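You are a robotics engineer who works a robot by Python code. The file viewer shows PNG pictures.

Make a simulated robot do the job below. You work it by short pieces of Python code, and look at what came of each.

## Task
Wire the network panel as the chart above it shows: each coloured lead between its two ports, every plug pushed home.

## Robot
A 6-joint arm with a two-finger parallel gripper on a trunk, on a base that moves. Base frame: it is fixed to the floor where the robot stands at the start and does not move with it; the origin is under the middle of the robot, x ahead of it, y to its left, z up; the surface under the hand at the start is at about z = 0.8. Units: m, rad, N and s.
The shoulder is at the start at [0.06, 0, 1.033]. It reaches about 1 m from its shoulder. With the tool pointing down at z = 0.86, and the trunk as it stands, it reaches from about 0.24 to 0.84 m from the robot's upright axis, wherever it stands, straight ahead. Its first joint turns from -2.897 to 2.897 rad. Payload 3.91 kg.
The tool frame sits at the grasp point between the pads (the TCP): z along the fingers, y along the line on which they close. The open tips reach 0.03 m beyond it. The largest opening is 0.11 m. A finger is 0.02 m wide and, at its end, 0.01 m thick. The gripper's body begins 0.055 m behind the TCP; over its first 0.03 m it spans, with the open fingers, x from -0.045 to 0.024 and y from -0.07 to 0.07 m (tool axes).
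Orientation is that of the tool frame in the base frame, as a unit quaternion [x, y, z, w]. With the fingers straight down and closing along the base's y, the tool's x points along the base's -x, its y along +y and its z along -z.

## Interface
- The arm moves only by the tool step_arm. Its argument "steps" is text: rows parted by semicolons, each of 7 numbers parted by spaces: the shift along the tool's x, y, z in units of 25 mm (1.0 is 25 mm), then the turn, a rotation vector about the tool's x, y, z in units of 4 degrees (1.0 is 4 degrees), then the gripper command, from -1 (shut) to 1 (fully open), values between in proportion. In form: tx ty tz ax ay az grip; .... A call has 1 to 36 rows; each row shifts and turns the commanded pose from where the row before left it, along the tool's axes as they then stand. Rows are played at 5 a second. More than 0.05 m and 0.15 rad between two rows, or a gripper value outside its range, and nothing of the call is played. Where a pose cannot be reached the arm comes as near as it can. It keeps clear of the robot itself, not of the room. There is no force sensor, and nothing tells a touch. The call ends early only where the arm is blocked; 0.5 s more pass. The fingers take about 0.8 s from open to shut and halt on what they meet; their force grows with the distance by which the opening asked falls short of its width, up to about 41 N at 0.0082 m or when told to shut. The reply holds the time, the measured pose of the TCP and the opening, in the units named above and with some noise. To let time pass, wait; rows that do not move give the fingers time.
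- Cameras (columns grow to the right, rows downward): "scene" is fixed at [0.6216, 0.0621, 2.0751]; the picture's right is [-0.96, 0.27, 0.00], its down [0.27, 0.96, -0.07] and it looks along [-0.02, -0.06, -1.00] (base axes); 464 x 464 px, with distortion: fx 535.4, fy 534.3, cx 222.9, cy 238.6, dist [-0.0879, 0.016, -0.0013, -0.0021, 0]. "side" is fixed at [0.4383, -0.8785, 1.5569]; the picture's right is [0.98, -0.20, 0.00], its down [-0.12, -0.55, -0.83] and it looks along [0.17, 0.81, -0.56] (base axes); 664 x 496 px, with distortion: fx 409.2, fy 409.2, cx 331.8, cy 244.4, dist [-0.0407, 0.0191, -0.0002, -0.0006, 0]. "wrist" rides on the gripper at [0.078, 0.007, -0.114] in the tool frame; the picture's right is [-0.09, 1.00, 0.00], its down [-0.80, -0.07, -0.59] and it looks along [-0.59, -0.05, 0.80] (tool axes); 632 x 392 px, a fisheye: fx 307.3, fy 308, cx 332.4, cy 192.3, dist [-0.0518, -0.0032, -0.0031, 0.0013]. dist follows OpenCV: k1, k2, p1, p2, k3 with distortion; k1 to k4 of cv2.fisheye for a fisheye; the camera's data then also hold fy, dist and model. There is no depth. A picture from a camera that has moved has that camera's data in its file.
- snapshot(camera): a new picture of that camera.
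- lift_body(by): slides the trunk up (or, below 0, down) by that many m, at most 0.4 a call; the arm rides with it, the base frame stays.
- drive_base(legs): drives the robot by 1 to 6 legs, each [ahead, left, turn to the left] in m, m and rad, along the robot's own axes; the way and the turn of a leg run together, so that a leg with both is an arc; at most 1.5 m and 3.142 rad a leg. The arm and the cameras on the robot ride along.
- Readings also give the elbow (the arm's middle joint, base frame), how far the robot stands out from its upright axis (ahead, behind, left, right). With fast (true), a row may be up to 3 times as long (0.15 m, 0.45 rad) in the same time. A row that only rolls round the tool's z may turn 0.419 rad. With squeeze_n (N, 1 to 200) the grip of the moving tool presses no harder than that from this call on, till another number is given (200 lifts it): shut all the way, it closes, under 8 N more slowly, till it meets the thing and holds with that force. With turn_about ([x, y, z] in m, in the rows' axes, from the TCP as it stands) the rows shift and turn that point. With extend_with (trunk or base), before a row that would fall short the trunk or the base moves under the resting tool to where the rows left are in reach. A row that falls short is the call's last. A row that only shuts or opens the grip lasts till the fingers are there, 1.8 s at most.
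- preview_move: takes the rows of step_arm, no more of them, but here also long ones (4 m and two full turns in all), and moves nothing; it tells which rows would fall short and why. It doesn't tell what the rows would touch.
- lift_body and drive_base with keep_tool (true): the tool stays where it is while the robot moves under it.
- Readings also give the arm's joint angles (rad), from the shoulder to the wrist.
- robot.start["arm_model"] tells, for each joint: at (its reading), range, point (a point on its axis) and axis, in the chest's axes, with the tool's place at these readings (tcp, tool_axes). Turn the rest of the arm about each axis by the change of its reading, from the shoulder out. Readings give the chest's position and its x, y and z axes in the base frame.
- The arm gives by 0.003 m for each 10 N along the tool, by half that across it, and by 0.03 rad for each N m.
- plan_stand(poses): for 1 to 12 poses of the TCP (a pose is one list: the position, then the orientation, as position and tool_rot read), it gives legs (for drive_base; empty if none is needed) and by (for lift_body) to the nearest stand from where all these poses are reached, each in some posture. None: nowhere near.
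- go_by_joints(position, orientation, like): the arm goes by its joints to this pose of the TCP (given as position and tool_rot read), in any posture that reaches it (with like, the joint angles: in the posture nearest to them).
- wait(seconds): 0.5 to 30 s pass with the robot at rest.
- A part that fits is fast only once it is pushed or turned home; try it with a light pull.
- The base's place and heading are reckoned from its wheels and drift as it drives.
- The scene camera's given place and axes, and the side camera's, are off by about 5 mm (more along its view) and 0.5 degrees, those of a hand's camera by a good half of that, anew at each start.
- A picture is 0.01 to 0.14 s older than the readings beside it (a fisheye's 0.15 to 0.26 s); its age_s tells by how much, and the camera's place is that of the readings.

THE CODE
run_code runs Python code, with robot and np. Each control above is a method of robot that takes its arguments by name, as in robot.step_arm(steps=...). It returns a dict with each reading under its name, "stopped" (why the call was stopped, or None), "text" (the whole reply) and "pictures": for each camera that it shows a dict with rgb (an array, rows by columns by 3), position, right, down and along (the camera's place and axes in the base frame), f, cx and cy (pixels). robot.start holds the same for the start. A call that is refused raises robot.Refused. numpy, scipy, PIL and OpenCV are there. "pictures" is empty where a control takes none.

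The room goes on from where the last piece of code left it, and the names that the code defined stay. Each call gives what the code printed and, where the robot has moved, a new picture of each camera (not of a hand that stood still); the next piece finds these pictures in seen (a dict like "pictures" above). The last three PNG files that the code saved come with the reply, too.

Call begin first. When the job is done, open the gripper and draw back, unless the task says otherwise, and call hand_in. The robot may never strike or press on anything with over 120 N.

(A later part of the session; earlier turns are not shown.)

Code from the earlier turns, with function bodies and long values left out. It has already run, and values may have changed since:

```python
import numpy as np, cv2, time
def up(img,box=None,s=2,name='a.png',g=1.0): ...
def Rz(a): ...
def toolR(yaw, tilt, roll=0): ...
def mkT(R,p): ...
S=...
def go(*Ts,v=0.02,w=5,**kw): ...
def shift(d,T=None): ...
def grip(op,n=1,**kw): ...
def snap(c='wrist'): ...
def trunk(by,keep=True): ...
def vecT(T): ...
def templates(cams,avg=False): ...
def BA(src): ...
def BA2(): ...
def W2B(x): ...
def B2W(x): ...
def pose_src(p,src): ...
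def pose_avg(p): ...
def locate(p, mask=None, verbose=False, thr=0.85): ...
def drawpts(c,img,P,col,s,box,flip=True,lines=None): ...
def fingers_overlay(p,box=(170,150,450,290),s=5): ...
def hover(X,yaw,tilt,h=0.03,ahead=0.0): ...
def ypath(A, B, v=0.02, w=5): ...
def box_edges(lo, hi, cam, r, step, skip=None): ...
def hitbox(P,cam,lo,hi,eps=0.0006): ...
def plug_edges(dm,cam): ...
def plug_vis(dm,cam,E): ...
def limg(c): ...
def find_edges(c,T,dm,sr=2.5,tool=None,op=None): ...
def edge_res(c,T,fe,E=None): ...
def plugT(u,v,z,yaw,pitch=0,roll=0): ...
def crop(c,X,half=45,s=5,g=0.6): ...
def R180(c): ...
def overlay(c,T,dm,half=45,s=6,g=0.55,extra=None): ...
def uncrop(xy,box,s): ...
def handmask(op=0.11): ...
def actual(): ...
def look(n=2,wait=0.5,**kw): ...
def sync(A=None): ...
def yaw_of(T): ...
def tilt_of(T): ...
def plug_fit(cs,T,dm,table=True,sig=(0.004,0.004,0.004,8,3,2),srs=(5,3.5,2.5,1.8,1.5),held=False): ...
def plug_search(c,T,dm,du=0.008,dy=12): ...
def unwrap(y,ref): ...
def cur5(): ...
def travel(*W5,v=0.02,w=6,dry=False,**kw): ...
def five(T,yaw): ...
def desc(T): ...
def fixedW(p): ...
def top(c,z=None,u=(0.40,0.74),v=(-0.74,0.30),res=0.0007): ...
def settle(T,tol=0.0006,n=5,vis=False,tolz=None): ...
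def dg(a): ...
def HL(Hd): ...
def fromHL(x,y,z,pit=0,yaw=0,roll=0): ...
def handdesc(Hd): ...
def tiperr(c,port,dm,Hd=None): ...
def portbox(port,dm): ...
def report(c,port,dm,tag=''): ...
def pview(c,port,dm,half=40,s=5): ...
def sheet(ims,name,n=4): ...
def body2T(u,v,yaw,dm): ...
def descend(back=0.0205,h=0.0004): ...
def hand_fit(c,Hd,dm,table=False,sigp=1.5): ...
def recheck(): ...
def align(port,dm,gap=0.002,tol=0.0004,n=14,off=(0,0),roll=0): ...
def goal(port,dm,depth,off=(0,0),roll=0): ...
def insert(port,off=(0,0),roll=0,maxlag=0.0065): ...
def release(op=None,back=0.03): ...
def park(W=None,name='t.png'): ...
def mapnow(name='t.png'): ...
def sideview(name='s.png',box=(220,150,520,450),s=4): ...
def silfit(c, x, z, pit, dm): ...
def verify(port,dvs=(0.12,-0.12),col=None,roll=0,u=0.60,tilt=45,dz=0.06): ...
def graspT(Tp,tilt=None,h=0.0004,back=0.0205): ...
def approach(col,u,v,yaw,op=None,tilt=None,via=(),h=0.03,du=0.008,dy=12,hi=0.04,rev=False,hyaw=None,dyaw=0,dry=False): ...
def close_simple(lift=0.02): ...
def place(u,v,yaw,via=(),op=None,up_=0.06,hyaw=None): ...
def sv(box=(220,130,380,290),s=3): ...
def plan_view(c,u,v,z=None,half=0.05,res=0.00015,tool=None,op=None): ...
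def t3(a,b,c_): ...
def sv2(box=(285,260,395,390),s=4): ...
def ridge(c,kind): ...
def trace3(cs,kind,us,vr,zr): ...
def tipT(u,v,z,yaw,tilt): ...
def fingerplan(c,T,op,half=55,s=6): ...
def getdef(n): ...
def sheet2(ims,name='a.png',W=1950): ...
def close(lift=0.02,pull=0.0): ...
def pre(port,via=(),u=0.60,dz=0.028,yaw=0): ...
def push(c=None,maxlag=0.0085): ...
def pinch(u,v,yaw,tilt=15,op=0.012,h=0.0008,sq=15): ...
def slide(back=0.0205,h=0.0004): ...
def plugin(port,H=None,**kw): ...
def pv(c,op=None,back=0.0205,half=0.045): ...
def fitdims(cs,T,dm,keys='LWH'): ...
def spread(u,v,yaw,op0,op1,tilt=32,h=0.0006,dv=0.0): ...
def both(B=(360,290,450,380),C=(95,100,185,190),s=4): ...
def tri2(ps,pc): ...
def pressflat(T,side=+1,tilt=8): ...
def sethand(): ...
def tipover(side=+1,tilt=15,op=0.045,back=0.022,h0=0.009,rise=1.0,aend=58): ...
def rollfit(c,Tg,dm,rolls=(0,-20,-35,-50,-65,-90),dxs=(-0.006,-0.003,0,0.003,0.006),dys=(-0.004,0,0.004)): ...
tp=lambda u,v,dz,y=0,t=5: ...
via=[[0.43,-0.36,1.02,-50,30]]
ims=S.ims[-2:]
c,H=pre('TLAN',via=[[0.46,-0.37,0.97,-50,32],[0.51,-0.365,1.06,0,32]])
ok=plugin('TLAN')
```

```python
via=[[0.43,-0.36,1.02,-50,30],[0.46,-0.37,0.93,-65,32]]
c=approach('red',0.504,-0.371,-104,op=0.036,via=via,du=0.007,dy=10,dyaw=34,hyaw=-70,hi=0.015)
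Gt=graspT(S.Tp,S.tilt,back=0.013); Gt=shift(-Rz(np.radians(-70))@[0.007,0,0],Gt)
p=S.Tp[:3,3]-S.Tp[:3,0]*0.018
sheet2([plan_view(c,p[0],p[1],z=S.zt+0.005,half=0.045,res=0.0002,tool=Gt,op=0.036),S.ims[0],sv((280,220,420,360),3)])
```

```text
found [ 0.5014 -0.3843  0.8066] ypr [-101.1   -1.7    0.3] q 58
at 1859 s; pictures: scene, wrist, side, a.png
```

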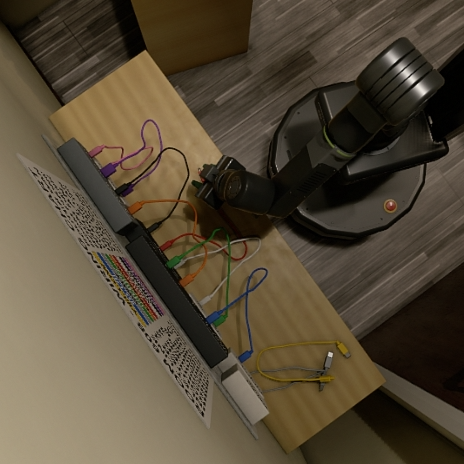

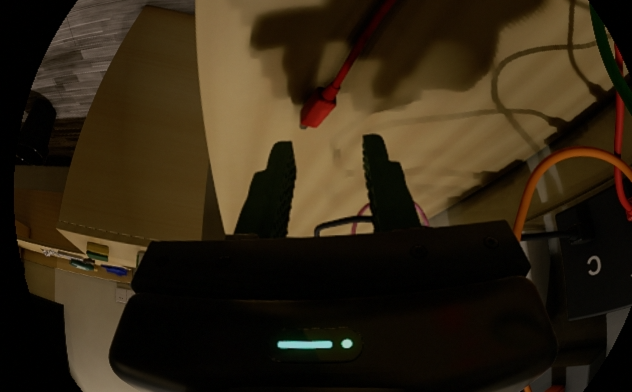

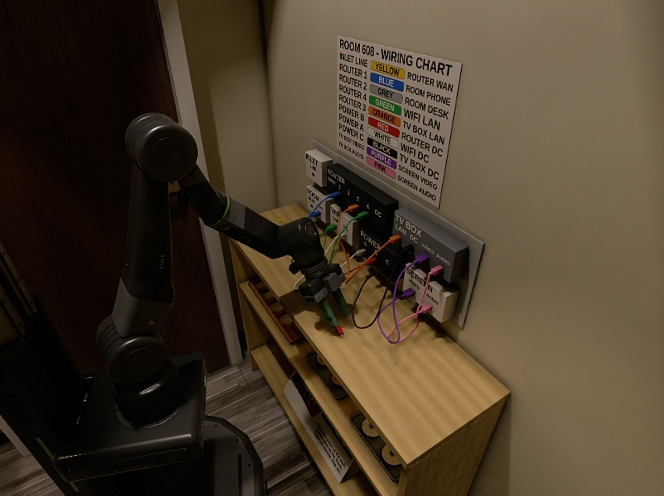

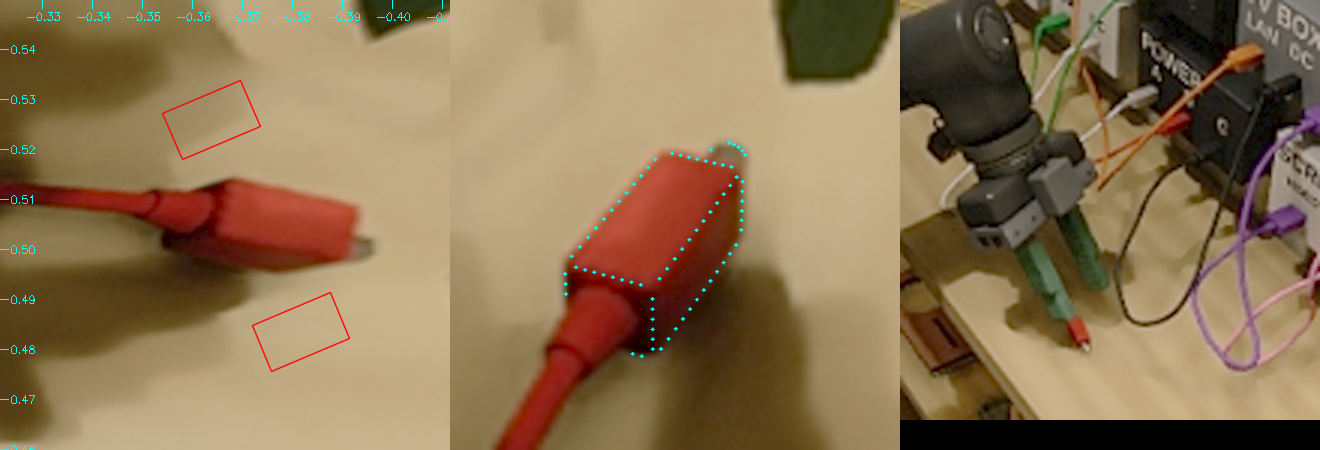

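```python
Gt=shift([0,0,0.0004],Gt)
sync(); go(shift([0,0,0.012],Gt),v=0.008,w=4); settle(shift([0,0,0.012],Gt),0.001,2); sync(); go(shift([0,0,0.002],Gt),v=0.005,fmin=-0.003); settle(Gt,0.001,2)
grip(0.0,squeeze_n=12); S.r=robot.wait(seconds=1.0); print('opening',S.r['opening']); c=look(2); ims=[crop(c,S.Tp[:3,3]-S.Tp[:3,0]*0.013,45,5)[0]]
apex=(S.cmd@np.array([0.01,0,0.03,1]))[:3]
Rn=toolR(-58,32); newapex=apex+[-0.022,-0.012,0]; newapex[2]=S.zt+0.001; Gn=mkT(Rn,newapex-Rn@np.array([0.01,0,0.03]))
sync(); go(shift([0,0,0.002]),shift([0,0,0.002],Gn),Gn,v=0.005,w=3,fmin=-0.003)
grip(0.022,squeeze_n=200); sync(); go(shift([0,0,0.02]),v=0.008,fmin=-0.003)
p=newapex+Rz(np.radians(-58))@[0.007,0,0]
c=approach('red',p[0],p[1],-58,op=0.022,du=0.008,dy=14,hi=0.002)
sheet2(ims+[pv(c),S.ims[0]])
```

```text
opening 0.0112
found [ 0.4864 -0.4032  0.8067] ypr [-64.2   0.    1.1] q 16
at 1873 s; pictures: scene, wrist, side, a.png
```

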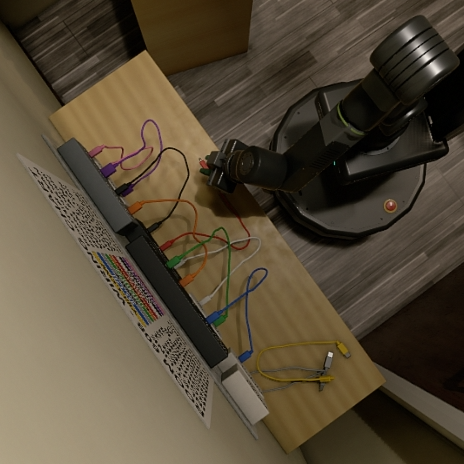

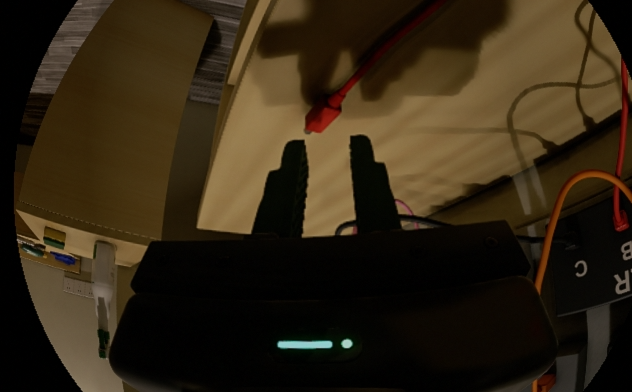

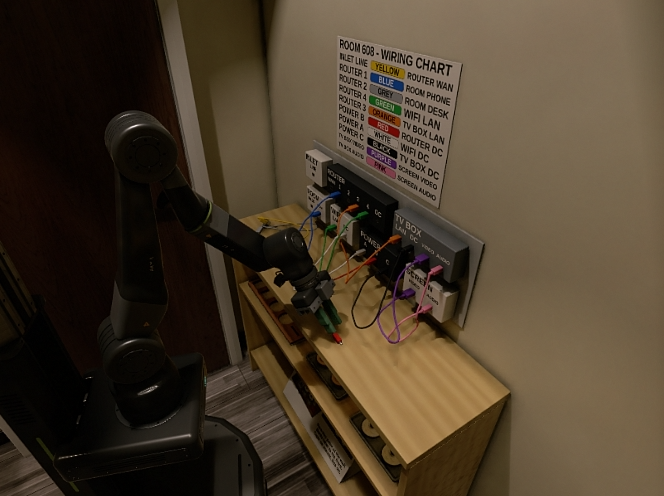

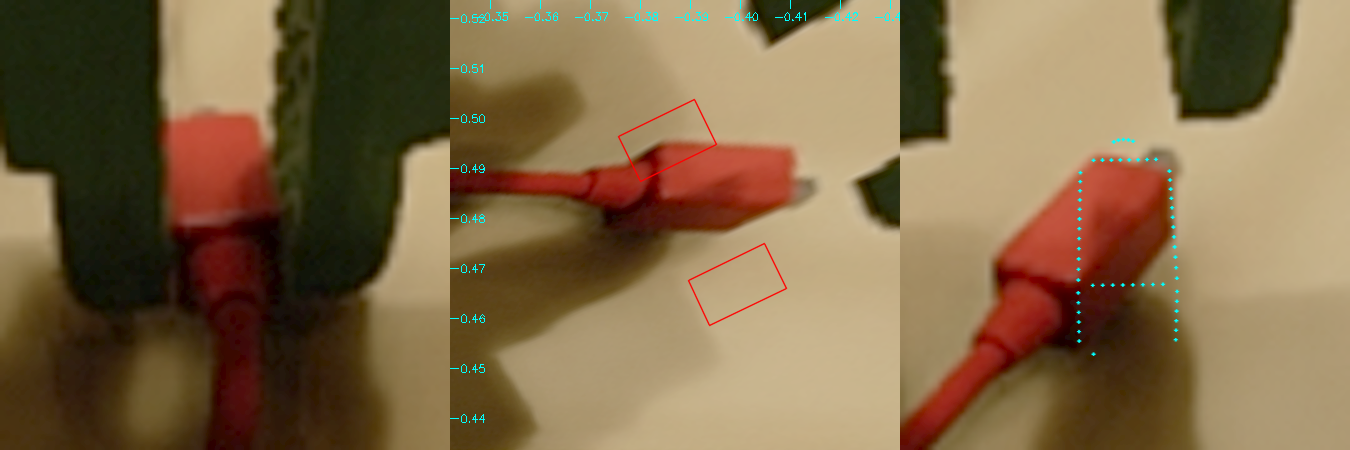

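```python
c=approach('red',0.485,-0.389,-92,op=0.024,du=0.006,dy=8,hi=0.004,dyaw=12,hyaw=-80)
im=pv(c); descend(); close(); sethand(); sheet2([im]+S.ims[-3:])
```

```text
found [ 0.4849 -0.4025  0.8068] ypr [-91.3  -2.    2. ] q 50
low [ 0.485  -0.402   0.8069] ypr [-91.6  -2.2   2.9] q 86
at grasp, err mm [-0.66  0.56 -0.71]
pre [ 0.4852 -0.4054  0.8067] ypr [-92.7  -0.4  -0.4] q 45
open  [ 0.03   -0.0047 -0.0267] ypr [-13.1  -0.7  -0.5]
shut  [ 0.0322  0.0001 -0.0264] ypr [ 0.  -0.7 -0. ] q 34 opening 0.0105
lift  [ 0.0321 -0.     -0.0261] ypr [ 0.  -0.4  0. ] q 36 opening 0.0105
use   [ 0.0322  0.0001 -0.0263] ypr [ 0.  -0.6  0. ]
at 1884 s; pictures: scene, wrist, side, a.png
```

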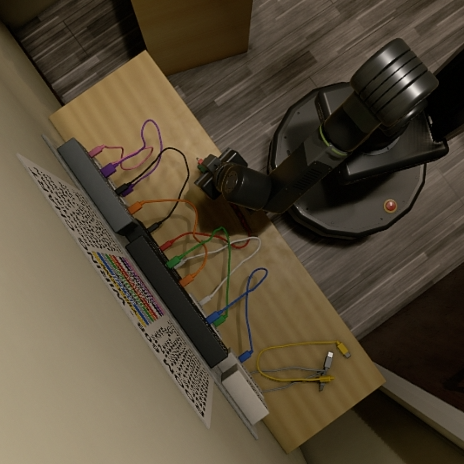

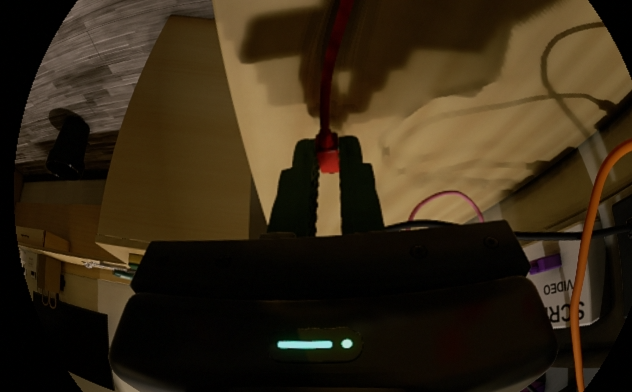

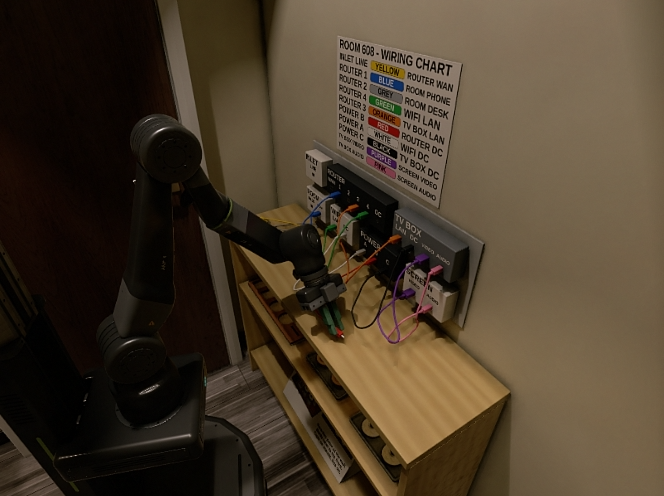

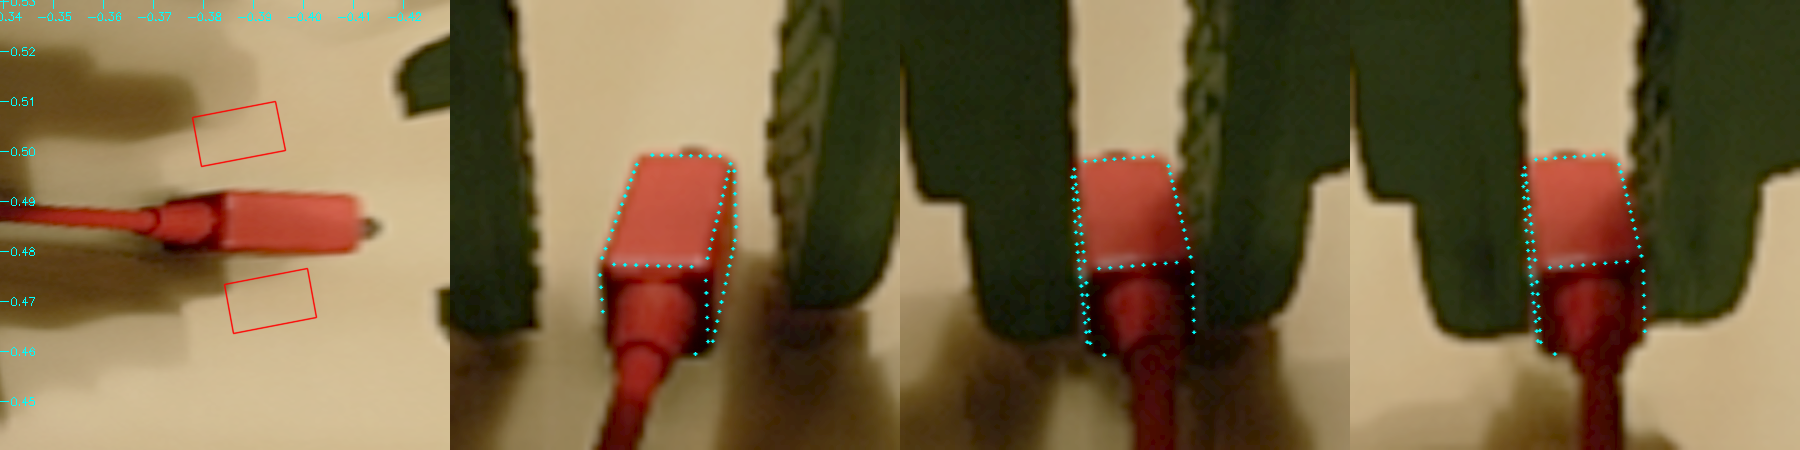

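```python
B=(280,200,420,350); ims=[]
sync(); travel([0.44,-0.43,0.87,-70,32],[0.42,-0.44,0.93,-45,32],[0.43,-0.38,1.03,-15,32],v=0.012); ims.append(sv(B,3))
c,H=pre('RDC',via=[[0.50,-0.285,1.07,0,32]]); ims.append(sv(B,3))
sheet2(ims+S.ims[1:])
```

```text
held  [ 0.0321  0.0001 -0.0261] ypr [-0.  -0.2  0. ] q 22 opening 0.0105
at 1896 s; pictures: scene, wrist, side, a.png
```

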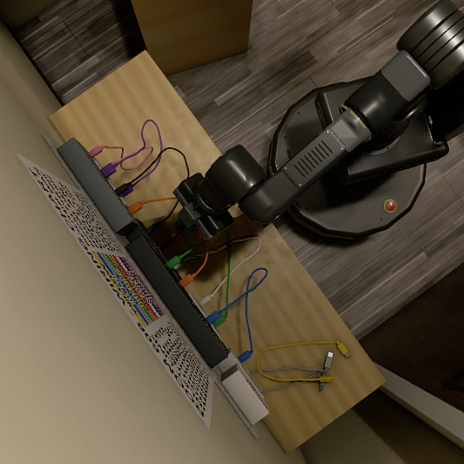

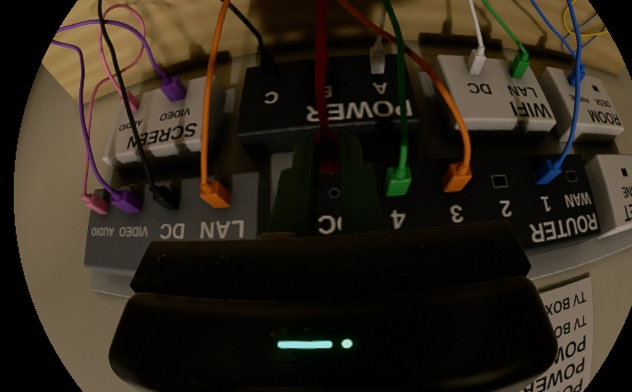

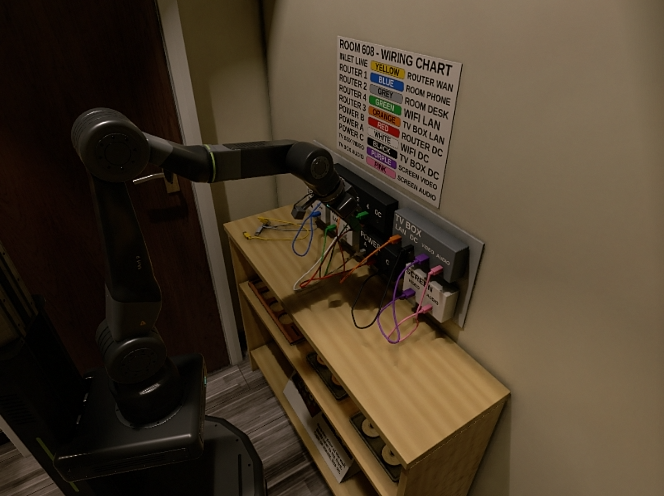

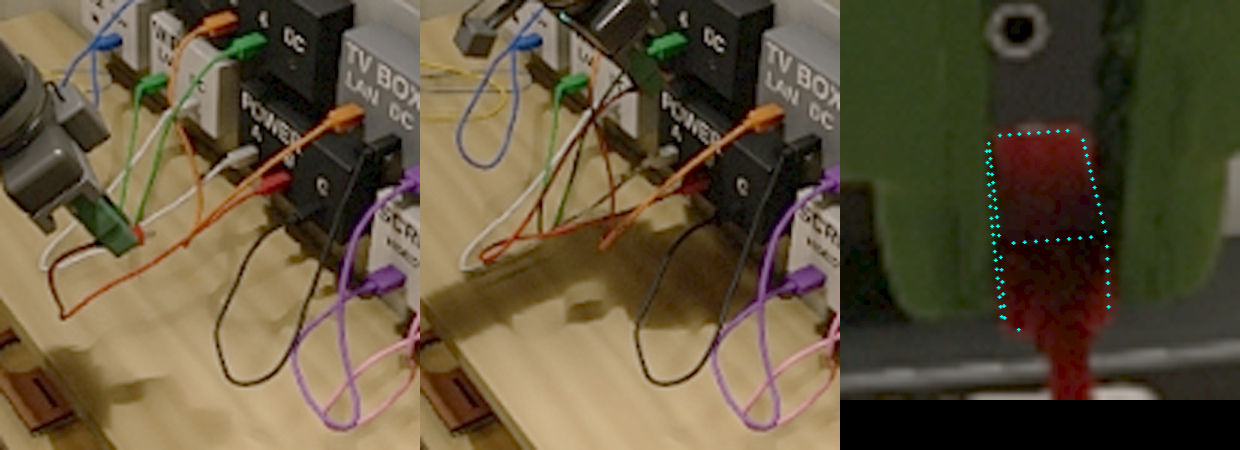

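```python
S.hand=fromHL(0.0314,0.0001,-0.0259,-0.4); S.ims=[]
ok=plugin('RDC'); ims=list(S.ims)
if ok:
    sync(); go(shift([-0.04,0,0.05])); travel([0.48,-0.2,1.14,0,25],[0.48,0.1,1.10,0,15],[0.55,0.15,0.97,0,5],grip=1.0)
    c=look(3); ims.append(plan_view(c,0.58,0.14,z=S.zt+0.006,half=0.14,res=0.0003))
sheet2(ims)
```

```text
aligned after 2 err mm [ 0.14 -0.2  -0.06] ypr [-0.12 -0.1  -0.3 ] n 13 rms 0.08
 tip depth,dv,dz mm [-1.86 -0.2  -0.06] ypr [-0.1 -0.1 -0.3] cmd-act [0. 0. 0.] open 0.0105 n 13
 tip depth,dv,dz mm [ 0.44 -0.51  0.26] ypr [-0.1 -0.1 -0.3] cmd-act [ 1.05  0.32 -0.33] open 0.0105 n 13
 tip depth,dv,dz mm [ 2.22  0.14 -0.16] ypr [-0.1 -0.5 -0.2] cmd-act [ 1.1  -0.26 -0.19] open 0.0105 n 12
 tip depth,dv,dz mm [ 3.34  0.12 -0.2 ] ypr [ 0.  -0.4 -0.2] cmd-act [ 2.51 -0.15 -0.1 ] open 0.0105 n 11
 tip depth,dv,dz mm [ 4.67  0.11 -0.22] ypr [ 0.  -0.6 -0.2] cmd-act [ 3.62 -0.1  -0.14] open 0.0105 n 11
 tip depth,dv,dz mm [ 5.62  0.14 -0.22] ypr [-0.1 -0.8 -0.3] cmd-act [ 5.05 -0.21 -0.28] open 0.0105 n 11
 tip depth,dv,dz mm [ 8.87  0.14 -0.25] ypr [-0.2 -0.9 -0.3] cmd-act [ 4.25 -0.18 -0.25] open 0.0105 n 11
 tip depth,dv,dz mm [10.04  0.13 -0.28] ypr [-0.1 -1.1 -0.2] cmd-act [ 5.52 -0.01 -0.23] open 0.0105 n 11
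 tip depth,dv,dz mm [10.05  0.12 -0.31] ypr [-0.2 -1.2 -0.3] cmd-act [ 7.95 -0.07 -0.25] open 0.0105 n 11
SEATED depth 10.05 of 9.5
pull tip depth,dv,dz mm [10.08  0.13 -0.2 ] ypr [-0.1 -0.1 -0.3] cmd-act [-0.84  0.01  0.66] open 0.0105 n 11
push tip depth,dv,dz mm [10.08  0.12 -0.26] ypr [-0.1 -0.7 -0.2] cmd-act [ 4.26  0.09 -0.32] open 0.0105 n 11
released True
at 1924 s; pictures: scene, wrist, side, a.png
```

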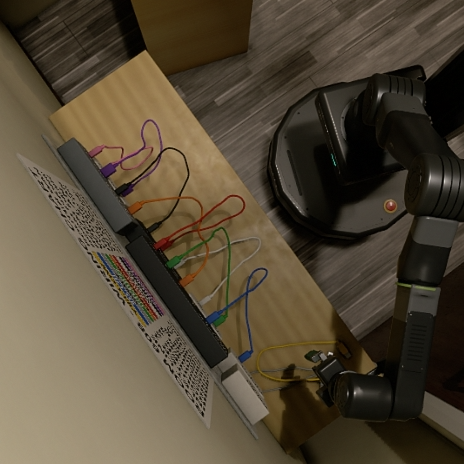

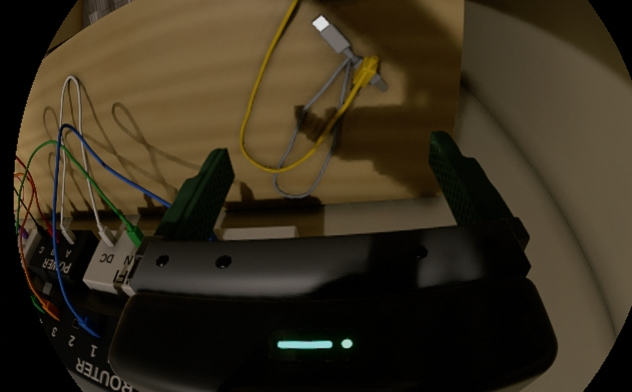

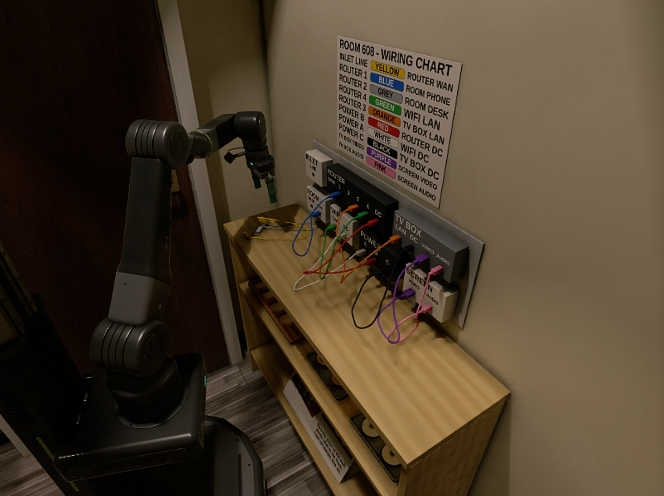

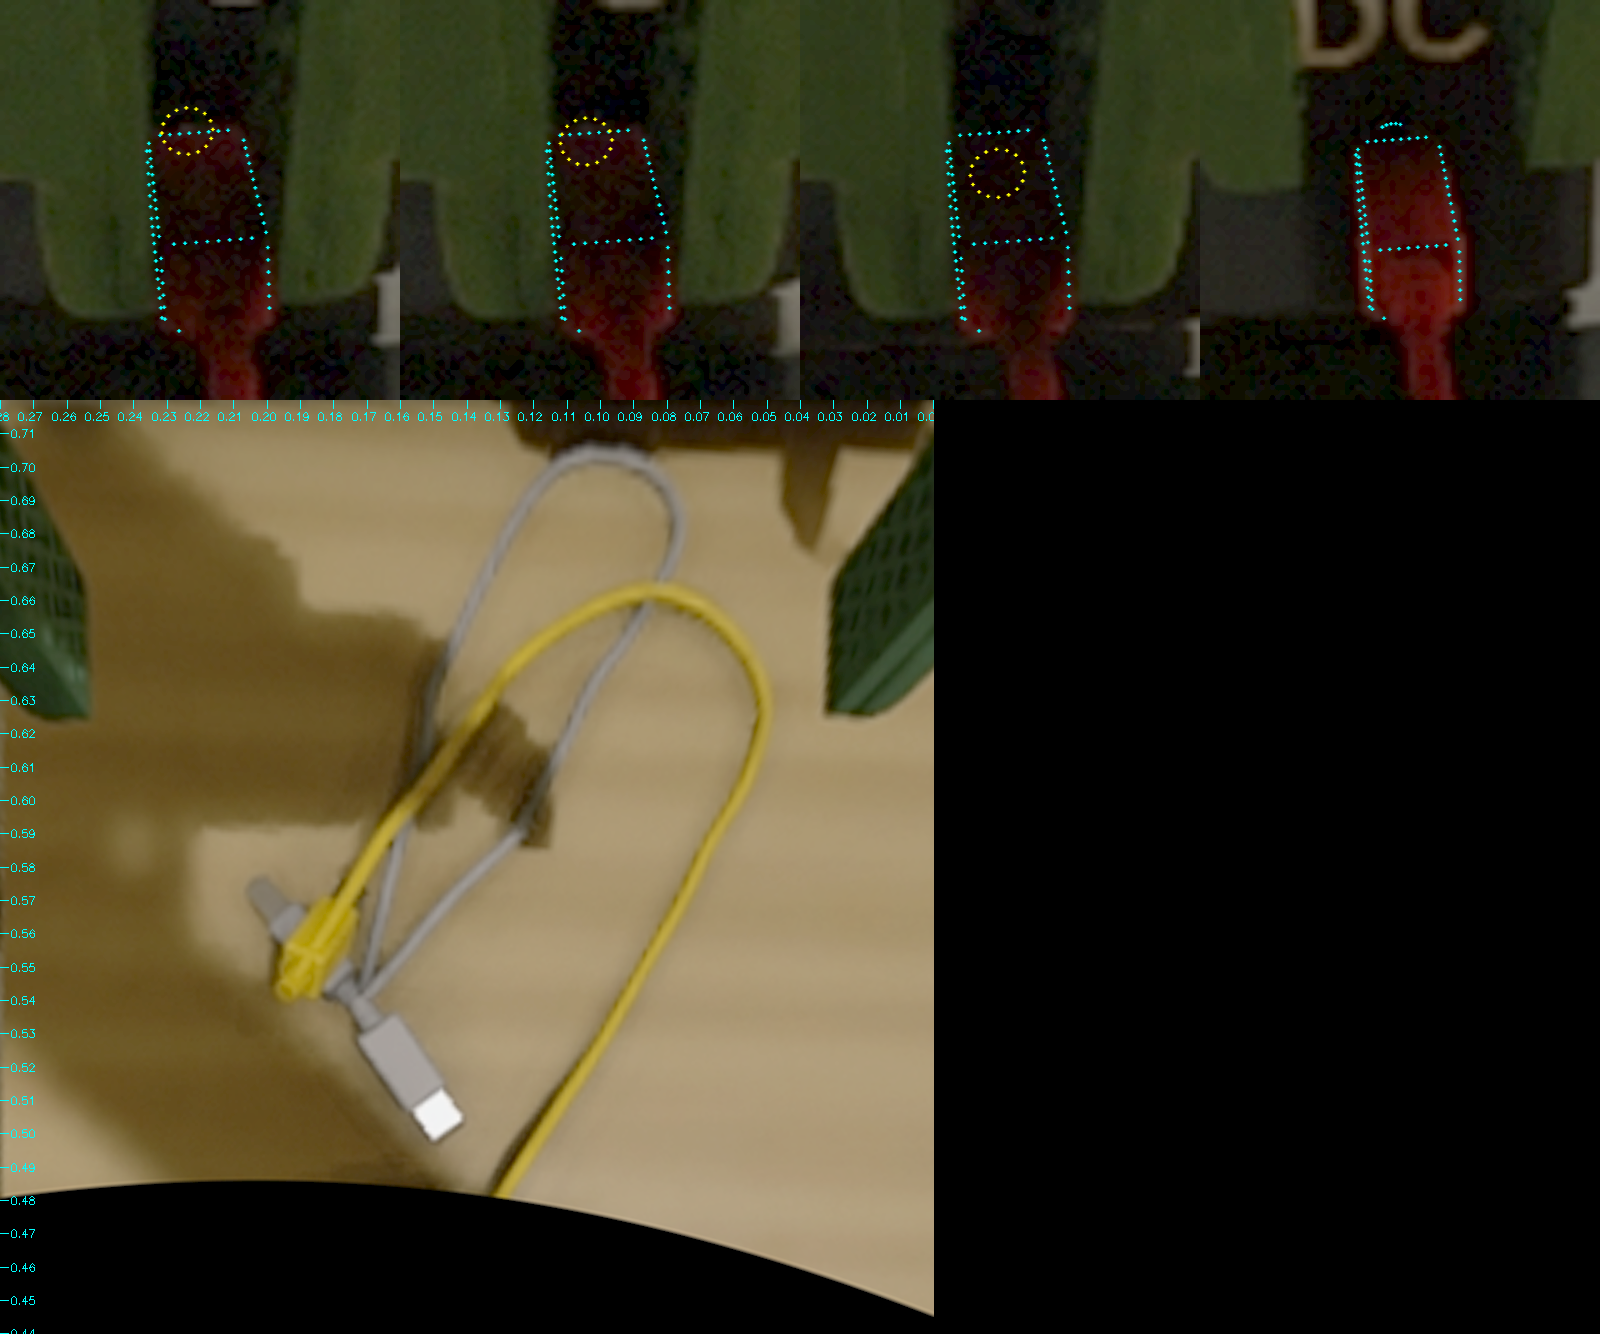

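```python
via=[[0.49,0.15,0.97,50,20]]
approach('yellow',0.476,0.159,90,op=0.020,via=via,dry=True)
c=approach('yellow',0.476,0.159,90,op=0.020,via=via,du=0.008,dy=10,hi=0.025)
sheet2([pv(c),S.ims[0]])
```

```text
check: clear(finger,body,arm) [0.0014 0.0613 0.1016] ikerr 0.0000 maxjump 0.17 min wrist 0.78 q_end [-1.05  0.68  0.    1.41  0.62  0.78 -1.26]
found [0.4737 0.1659 0.8065] ypr [90.4  0.  -0.2] q 48
at 1929 s; pictures: scene, wrist, side, a.png
```

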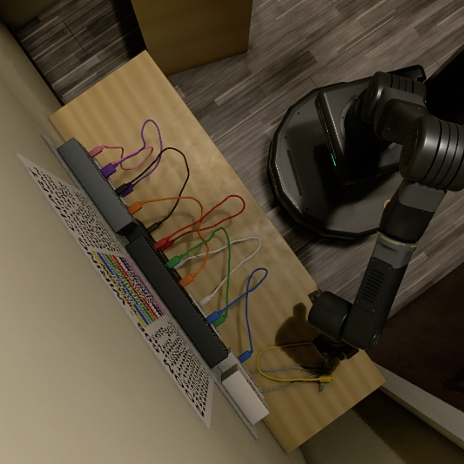

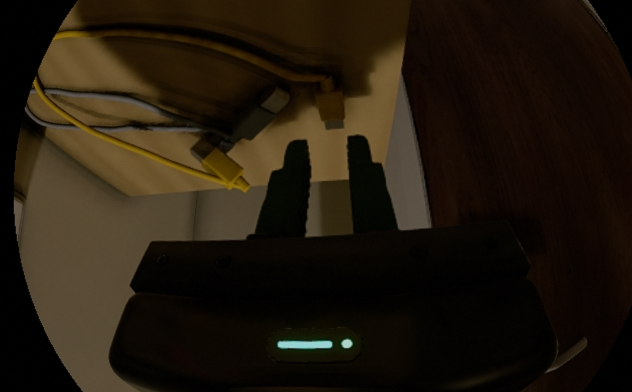

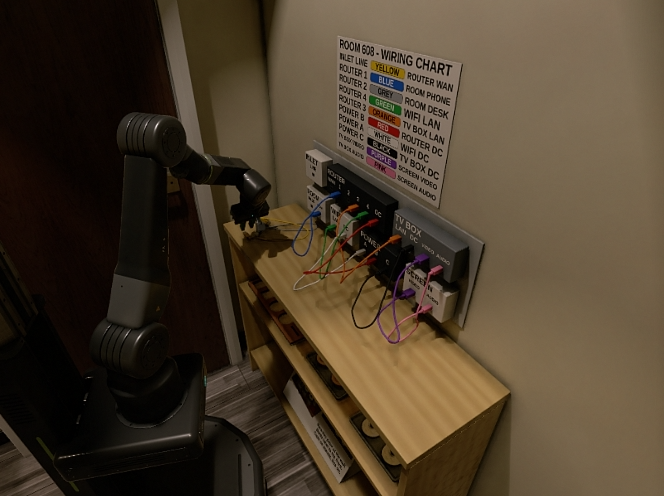

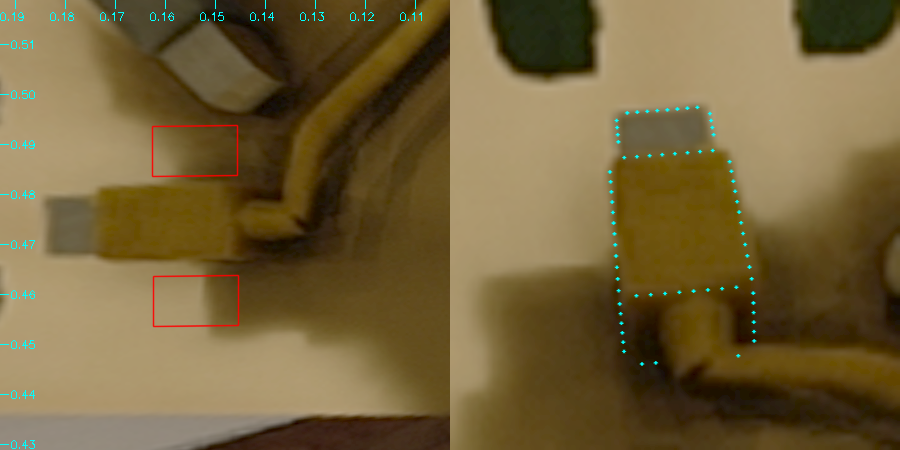

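```python
descend(); close(); sethand(); ims=S.ims[-2:]; B=(225,165,335,275)
sync(); travel([0.49,0.15,0.97,80,32],[0.52,0.15,1.08,60,32],v=0.012); ims.append(sv(B,4))
trunk(0.11); sync()
travel([0.56,0.17,1.20,40,36],[0.59,0.20,1.27,25,40],v=0.01); ims.append(sv(B,4))
travel([0.59,0.20,1.34,20,40],v=0.007); S.r=robot.wait(seconds=1.0); ims.append(sv(B,4))
sheet2(ims)
```

```text
low [0.4736 0.1659 0.8066] ypr [90.9  0.   0.2] q 95
at grasp, err mm [ 0.13 -0.66 -0.33]
pre [0.474  0.1659 0.8071] ypr [92.2 -1.2 -4.6] q 49
open  [ 0.0282 -0.0002 -0.0247] ypr [ 1.6 -1.2 -4.5]
shut  [ 0.0299  0.0001 -0.0247] ypr [ 0.  -1.1  0. ] q 43 opening 0.0138
lift  [ 0.0299  0.0001 -0.0246] ypr [ 0.  -1.3 -0. ] q 44 opening 0.0138
use   [ 0.0299  0.0001 -0.0246] ypr [ 0.  -1.2  0. ]
trunk t=1943 p [0.5212 0.1523 1.0811] err mm [1.2 2.3 1.1] deg [-0.   -0.15  0.13] open 0.0139 q [-1.11  0.52  0.    1.29  0.21  0.8  -0.4 ] chest z 1.0052
at 1952 s; pictures: scene, wrist, side, a.png
```

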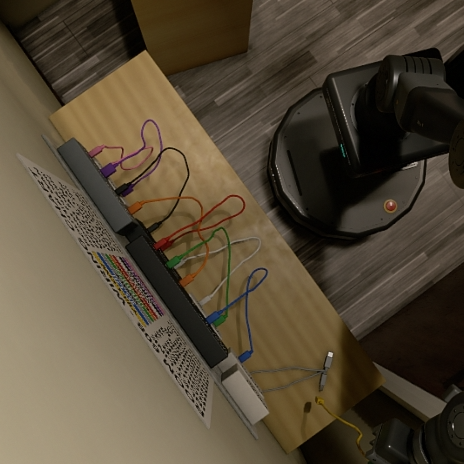

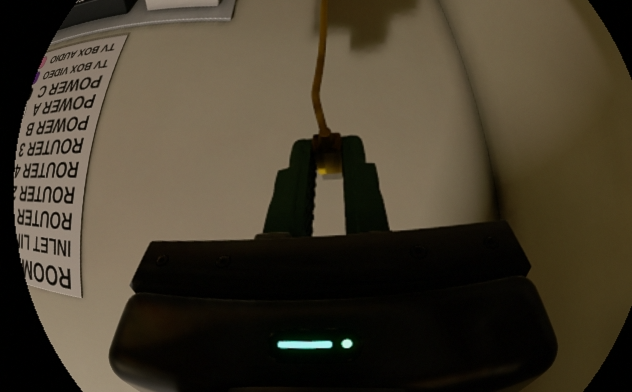

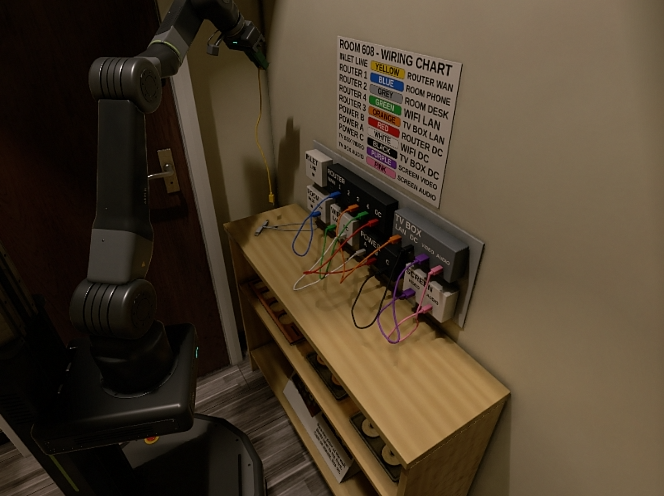

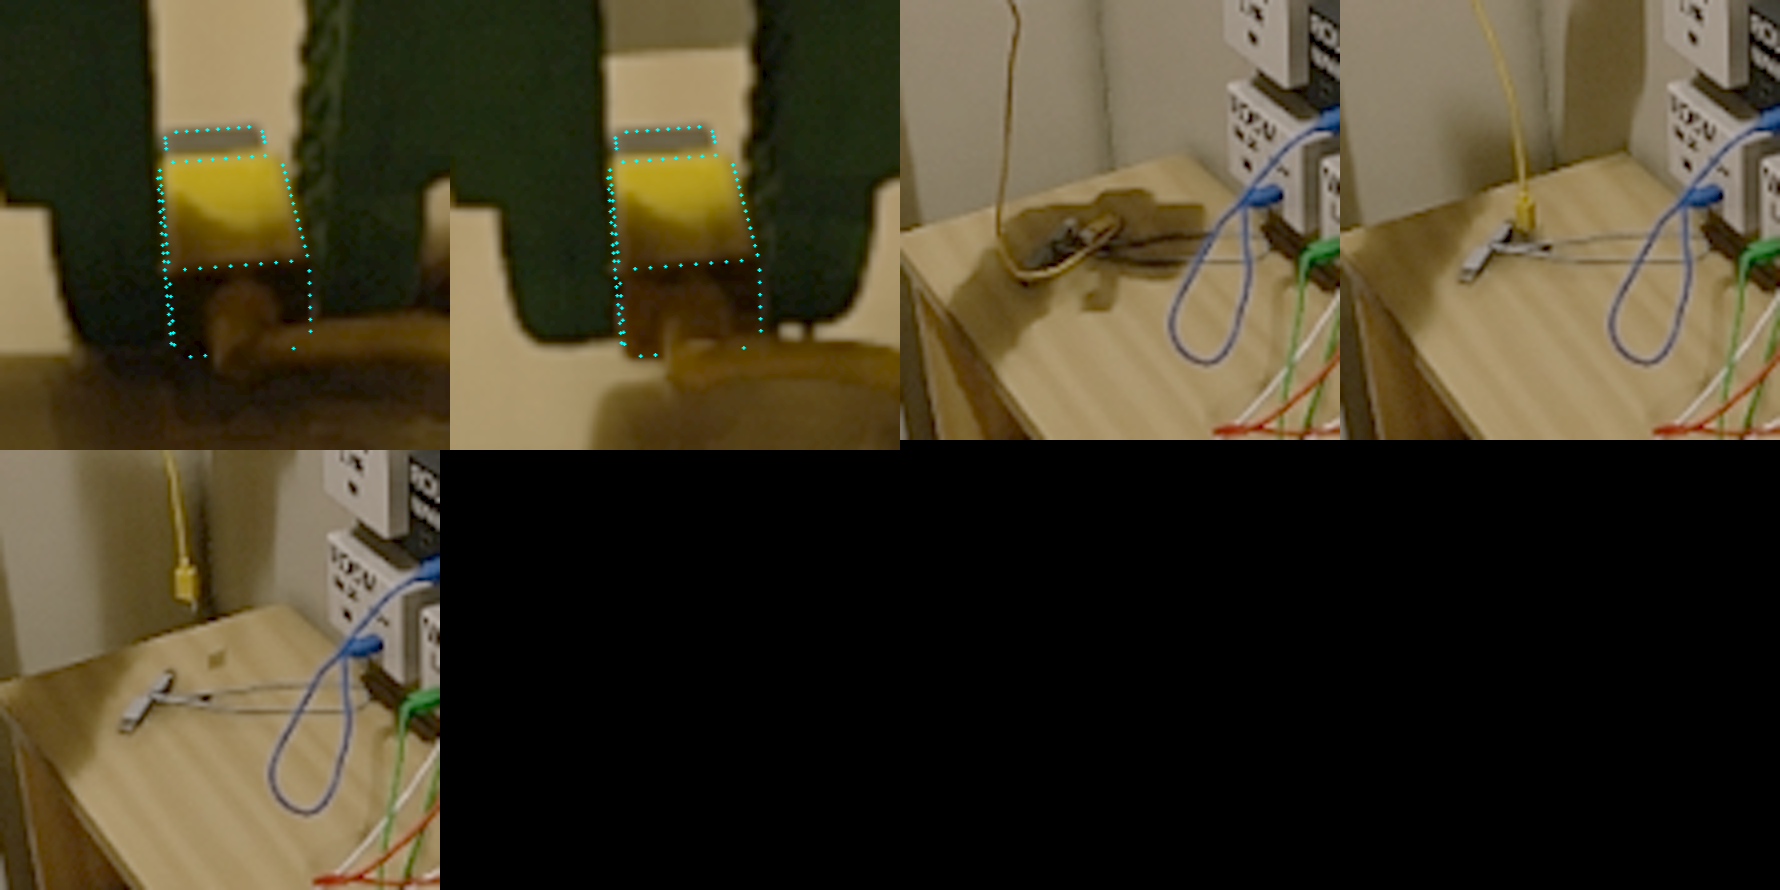

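```python
B=(245,195,335,285); ims=[]
travel([0.57,0.045,1.32,10,40],v=0.01); S.r=robot.wait(seconds=2.0); ims.append(sv(B,4))
travel([0.57,0.045,1.265,10,40],v=0.006); S.r=robot.wait(seconds=0.5); ims.append(sv(B,4))
travel([0.535,0.035,1.24,10,40],[0.50,0.025,1.21,10,40],v=0.005); ims.append(sv(B,4))
travel([0.48,0.01,1.15,5,30],[0.49,-0.01,1.08,0,12],v=0.007); ims.append(sv(B,4))
c=look(3); ims.append(plan_view(c,0.53,0.03,z=S.zt+0.01,half=0.06,res=0.00025))
sheet2(ims)
```

```text
at 1971 s; pictures: scene, wrist, side, a.png
```

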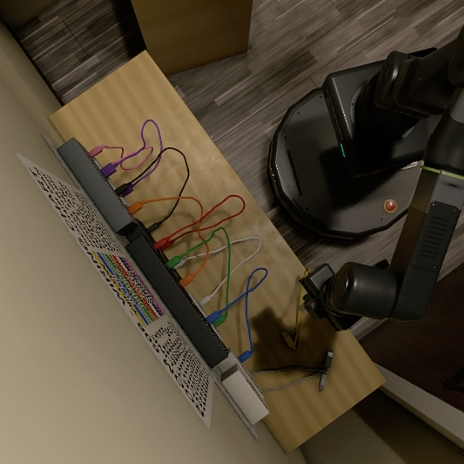

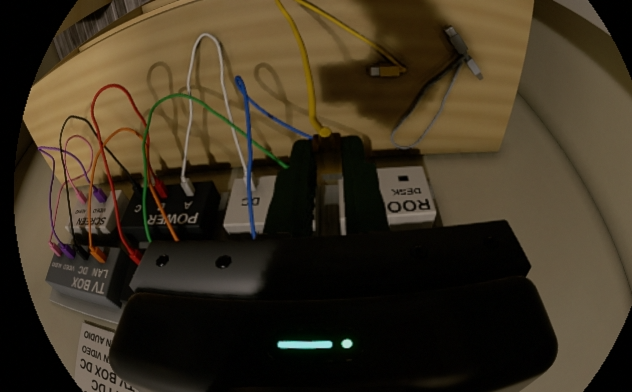

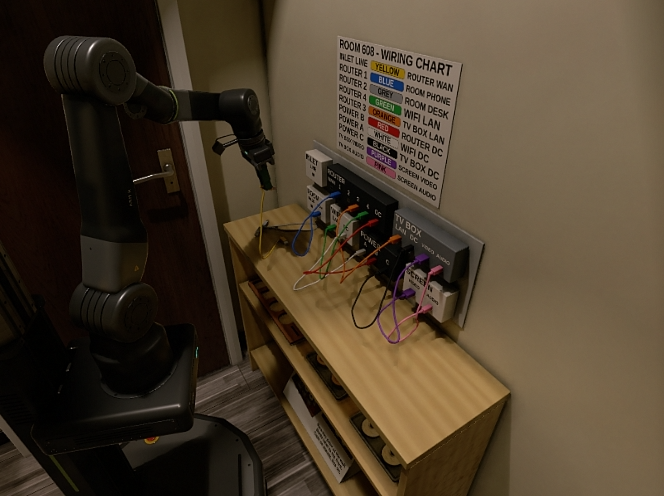

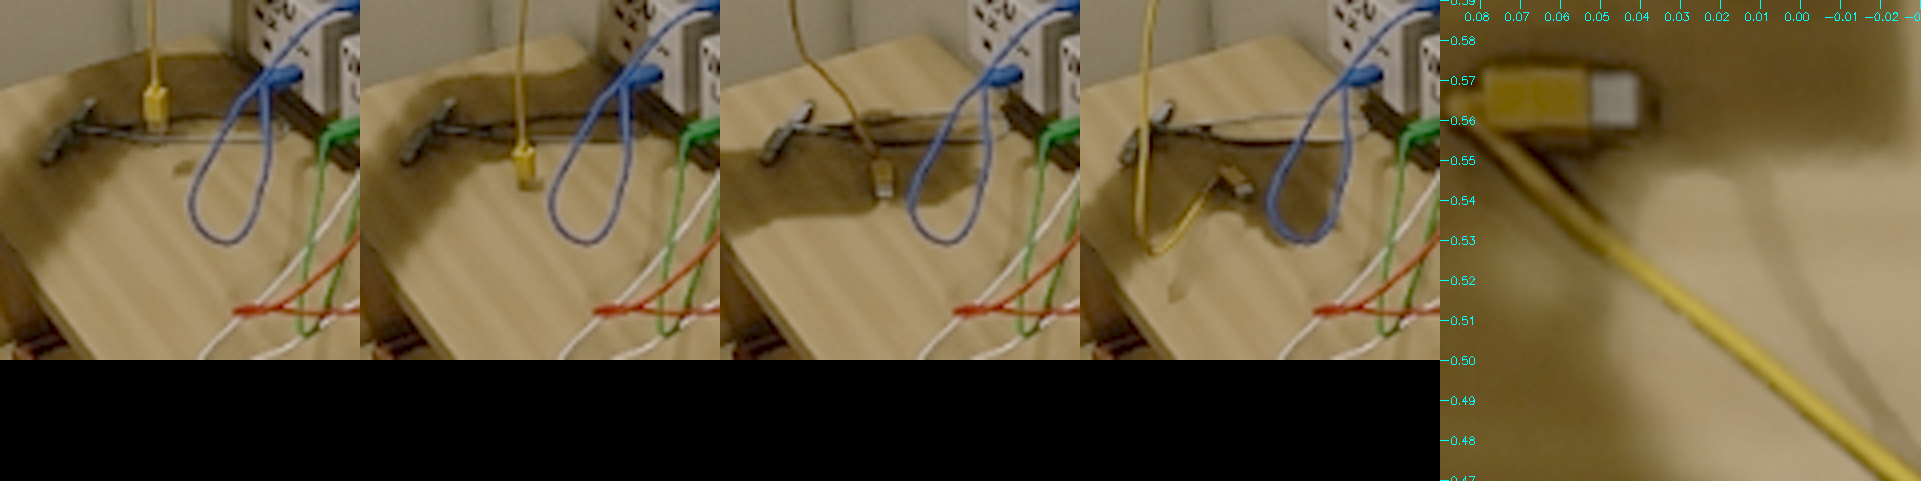

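```python
print(travel([0.40,0.03,1.08,0,15],[0.30,0.06,1.10,0,15],[0.24,0.07,1.10,0,15],dry=True)[0])
B=(235,205,325,295); ims=[]
def topcrop(box=(255,295,345,385),s=4): return up(np.mean([snap('scene')['rgb'] for i in range(2)],0).astype(np.uint8),box,s,None,0.55)
travel([0.40,0.03,1.08,0,15],[0.31,0.06,1.10,0,15],v=0.008); ims+=[sv(B,4),topcrop()]
travel([0.275,0.065,1.10,0,15],v=0.004); ims+=[sv(B,4),topcrop()]
sheet2(ims)
```

```text
check: clear(finger,body,arm) [0.1925 0.189  0.205 ] ikerr 0.0000 maxjump 0.07 min wrist 1.08 q_end [-1.72  0.12  0.    1.76 -0.27  1.22  1.46]
[0.1925 0.189  0.205 ]
at 1980 s; pictures: scene, wrist, side, a.png
```

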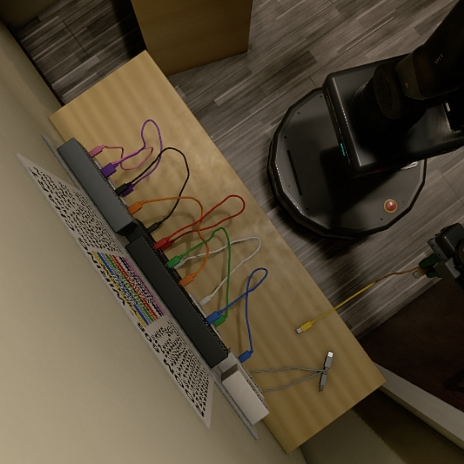

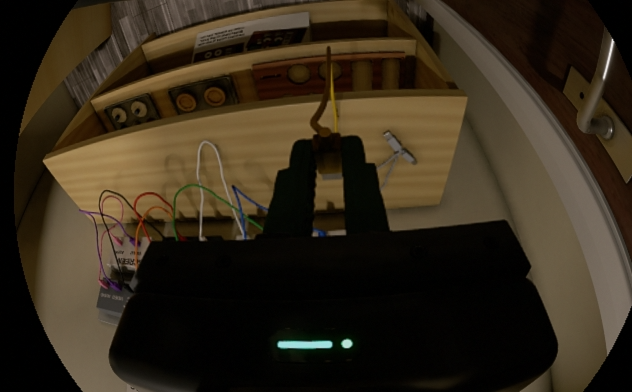

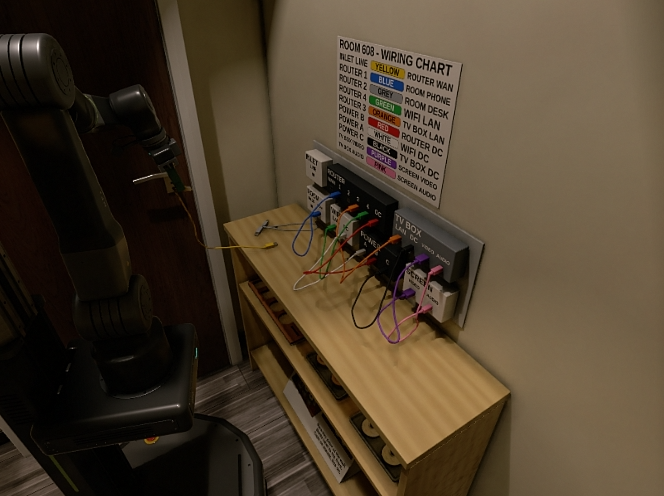

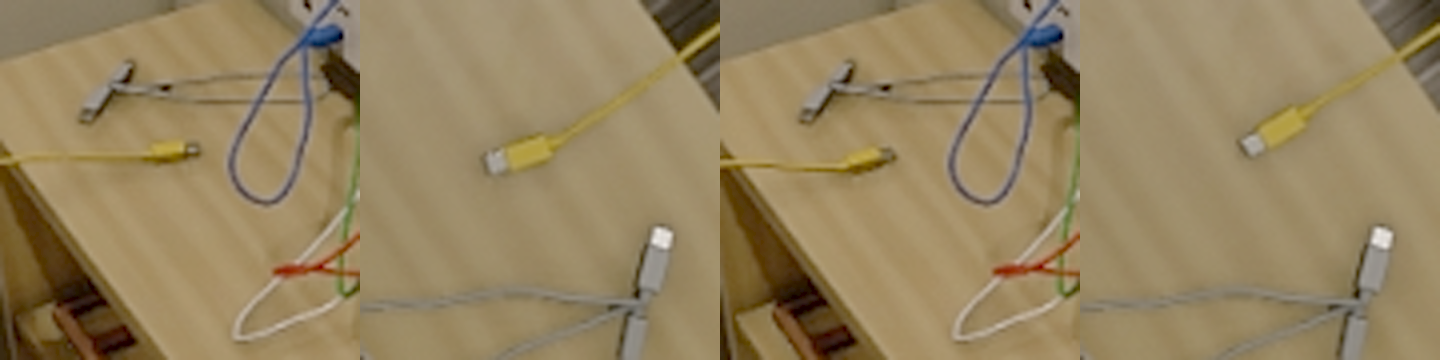

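```python
S.hand=fromHL(0.0294,0.0001,-0.0245,-1.2)
c,H=pre('WAN',via=[[0.40,0.03,1.12,0,25],[0.52,-0.04,1.10,0,32]]); ims=list(S.ims)
S.ims=[]; ok=plugin('WAN',H); sheet2(ims+S.ims)
```

```text
held  [ 0.0293 -0.     -0.024 ] ypr [-0.   0.2 -0. ] q 40 opening 0.0138
aligned after 6 err mm [-0.22 -0.06  0.12] ypr [ 0.29 -0.32 -0.25] n 12 rms 0.08
 tip depth,dv,dz mm [-2.22 -0.06  0.12] ypr [ 0.3 -0.3 -0.2] cmd-act [0. 0. 0.] open 0.0138 n 12
 tip depth,dv,dz mm [ 1.41 -0.2  -0.03] ypr [ 0.3 -0.6 -0.2] cmd-act [-0.02  0.17 -0.03] open 0.0138 n 11
 tip depth,dv,dz mm [ 2.48 -0.14 -0.08] ypr [ 0.3 -0.5 -0.3] cmd-act [0.93 0.05 0.04] open 0.0138 n 11
 tip depth,dv,dz mm [ 5.03  0.   -0.1 ] ypr [ 0.2 -0.6 -0.3] cmd-act [ 0.87 -0.17  0.04] open 0.0138 n 11
 tip depth,dv,dz mm [ 5.92 -0.02 -0.07] ypr [ 0.2 -0.9 -0.4] cmd-act [ 2.33 -0.06 -0.25] open 0.0138 n 11
 tip depth,dv,dz mm [ 7.1  -0.17 -0.06] ypr [ 0.4 -1.1 -0.2] cmd-act [ 3.57  0.27 -0.32] open 0.0138 n 12
 tip depth,dv,dz mm [ 9.88 -0.19 -0.04] ypr [ 0.3 -0.9 -0.2] cmd-act [ 3.39  0.16 -0.08] open 0.0138 n 13
 tip depth,dv,dz mm [11.38 -0.22 -0.02] ypr [ 0.4 -1.1 -0.2] cmd-act [ 4.29  0.16 -0.24] open 0.0138 n 11
 tip depth,dv,dz mm [11.43 -0.2  -0.03] ypr [ 0.3 -1.3 -0.3] cmd-act [ 6.63 -0.01 -0.35] open 0.0138 n 11
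SEATED depth 11.43 of 12.4
pull tip depth,dv,dz mm [11.44 -0.24  0.04] ypr [ 0.3 -0.8 -0.2] cmd-act [-1.08  0.06  0.31] open 0.0138 n 12
push tip depth,dv,dz mm [11.45 -0.2   0.03] ypr [ 0.3 -1.3 -0.3] cmd-act [ 4.28 -0.07 -0.32] open 0.0138 n 11
released True
at 2012 s; pictures: scene, wrist, side, a.png
```

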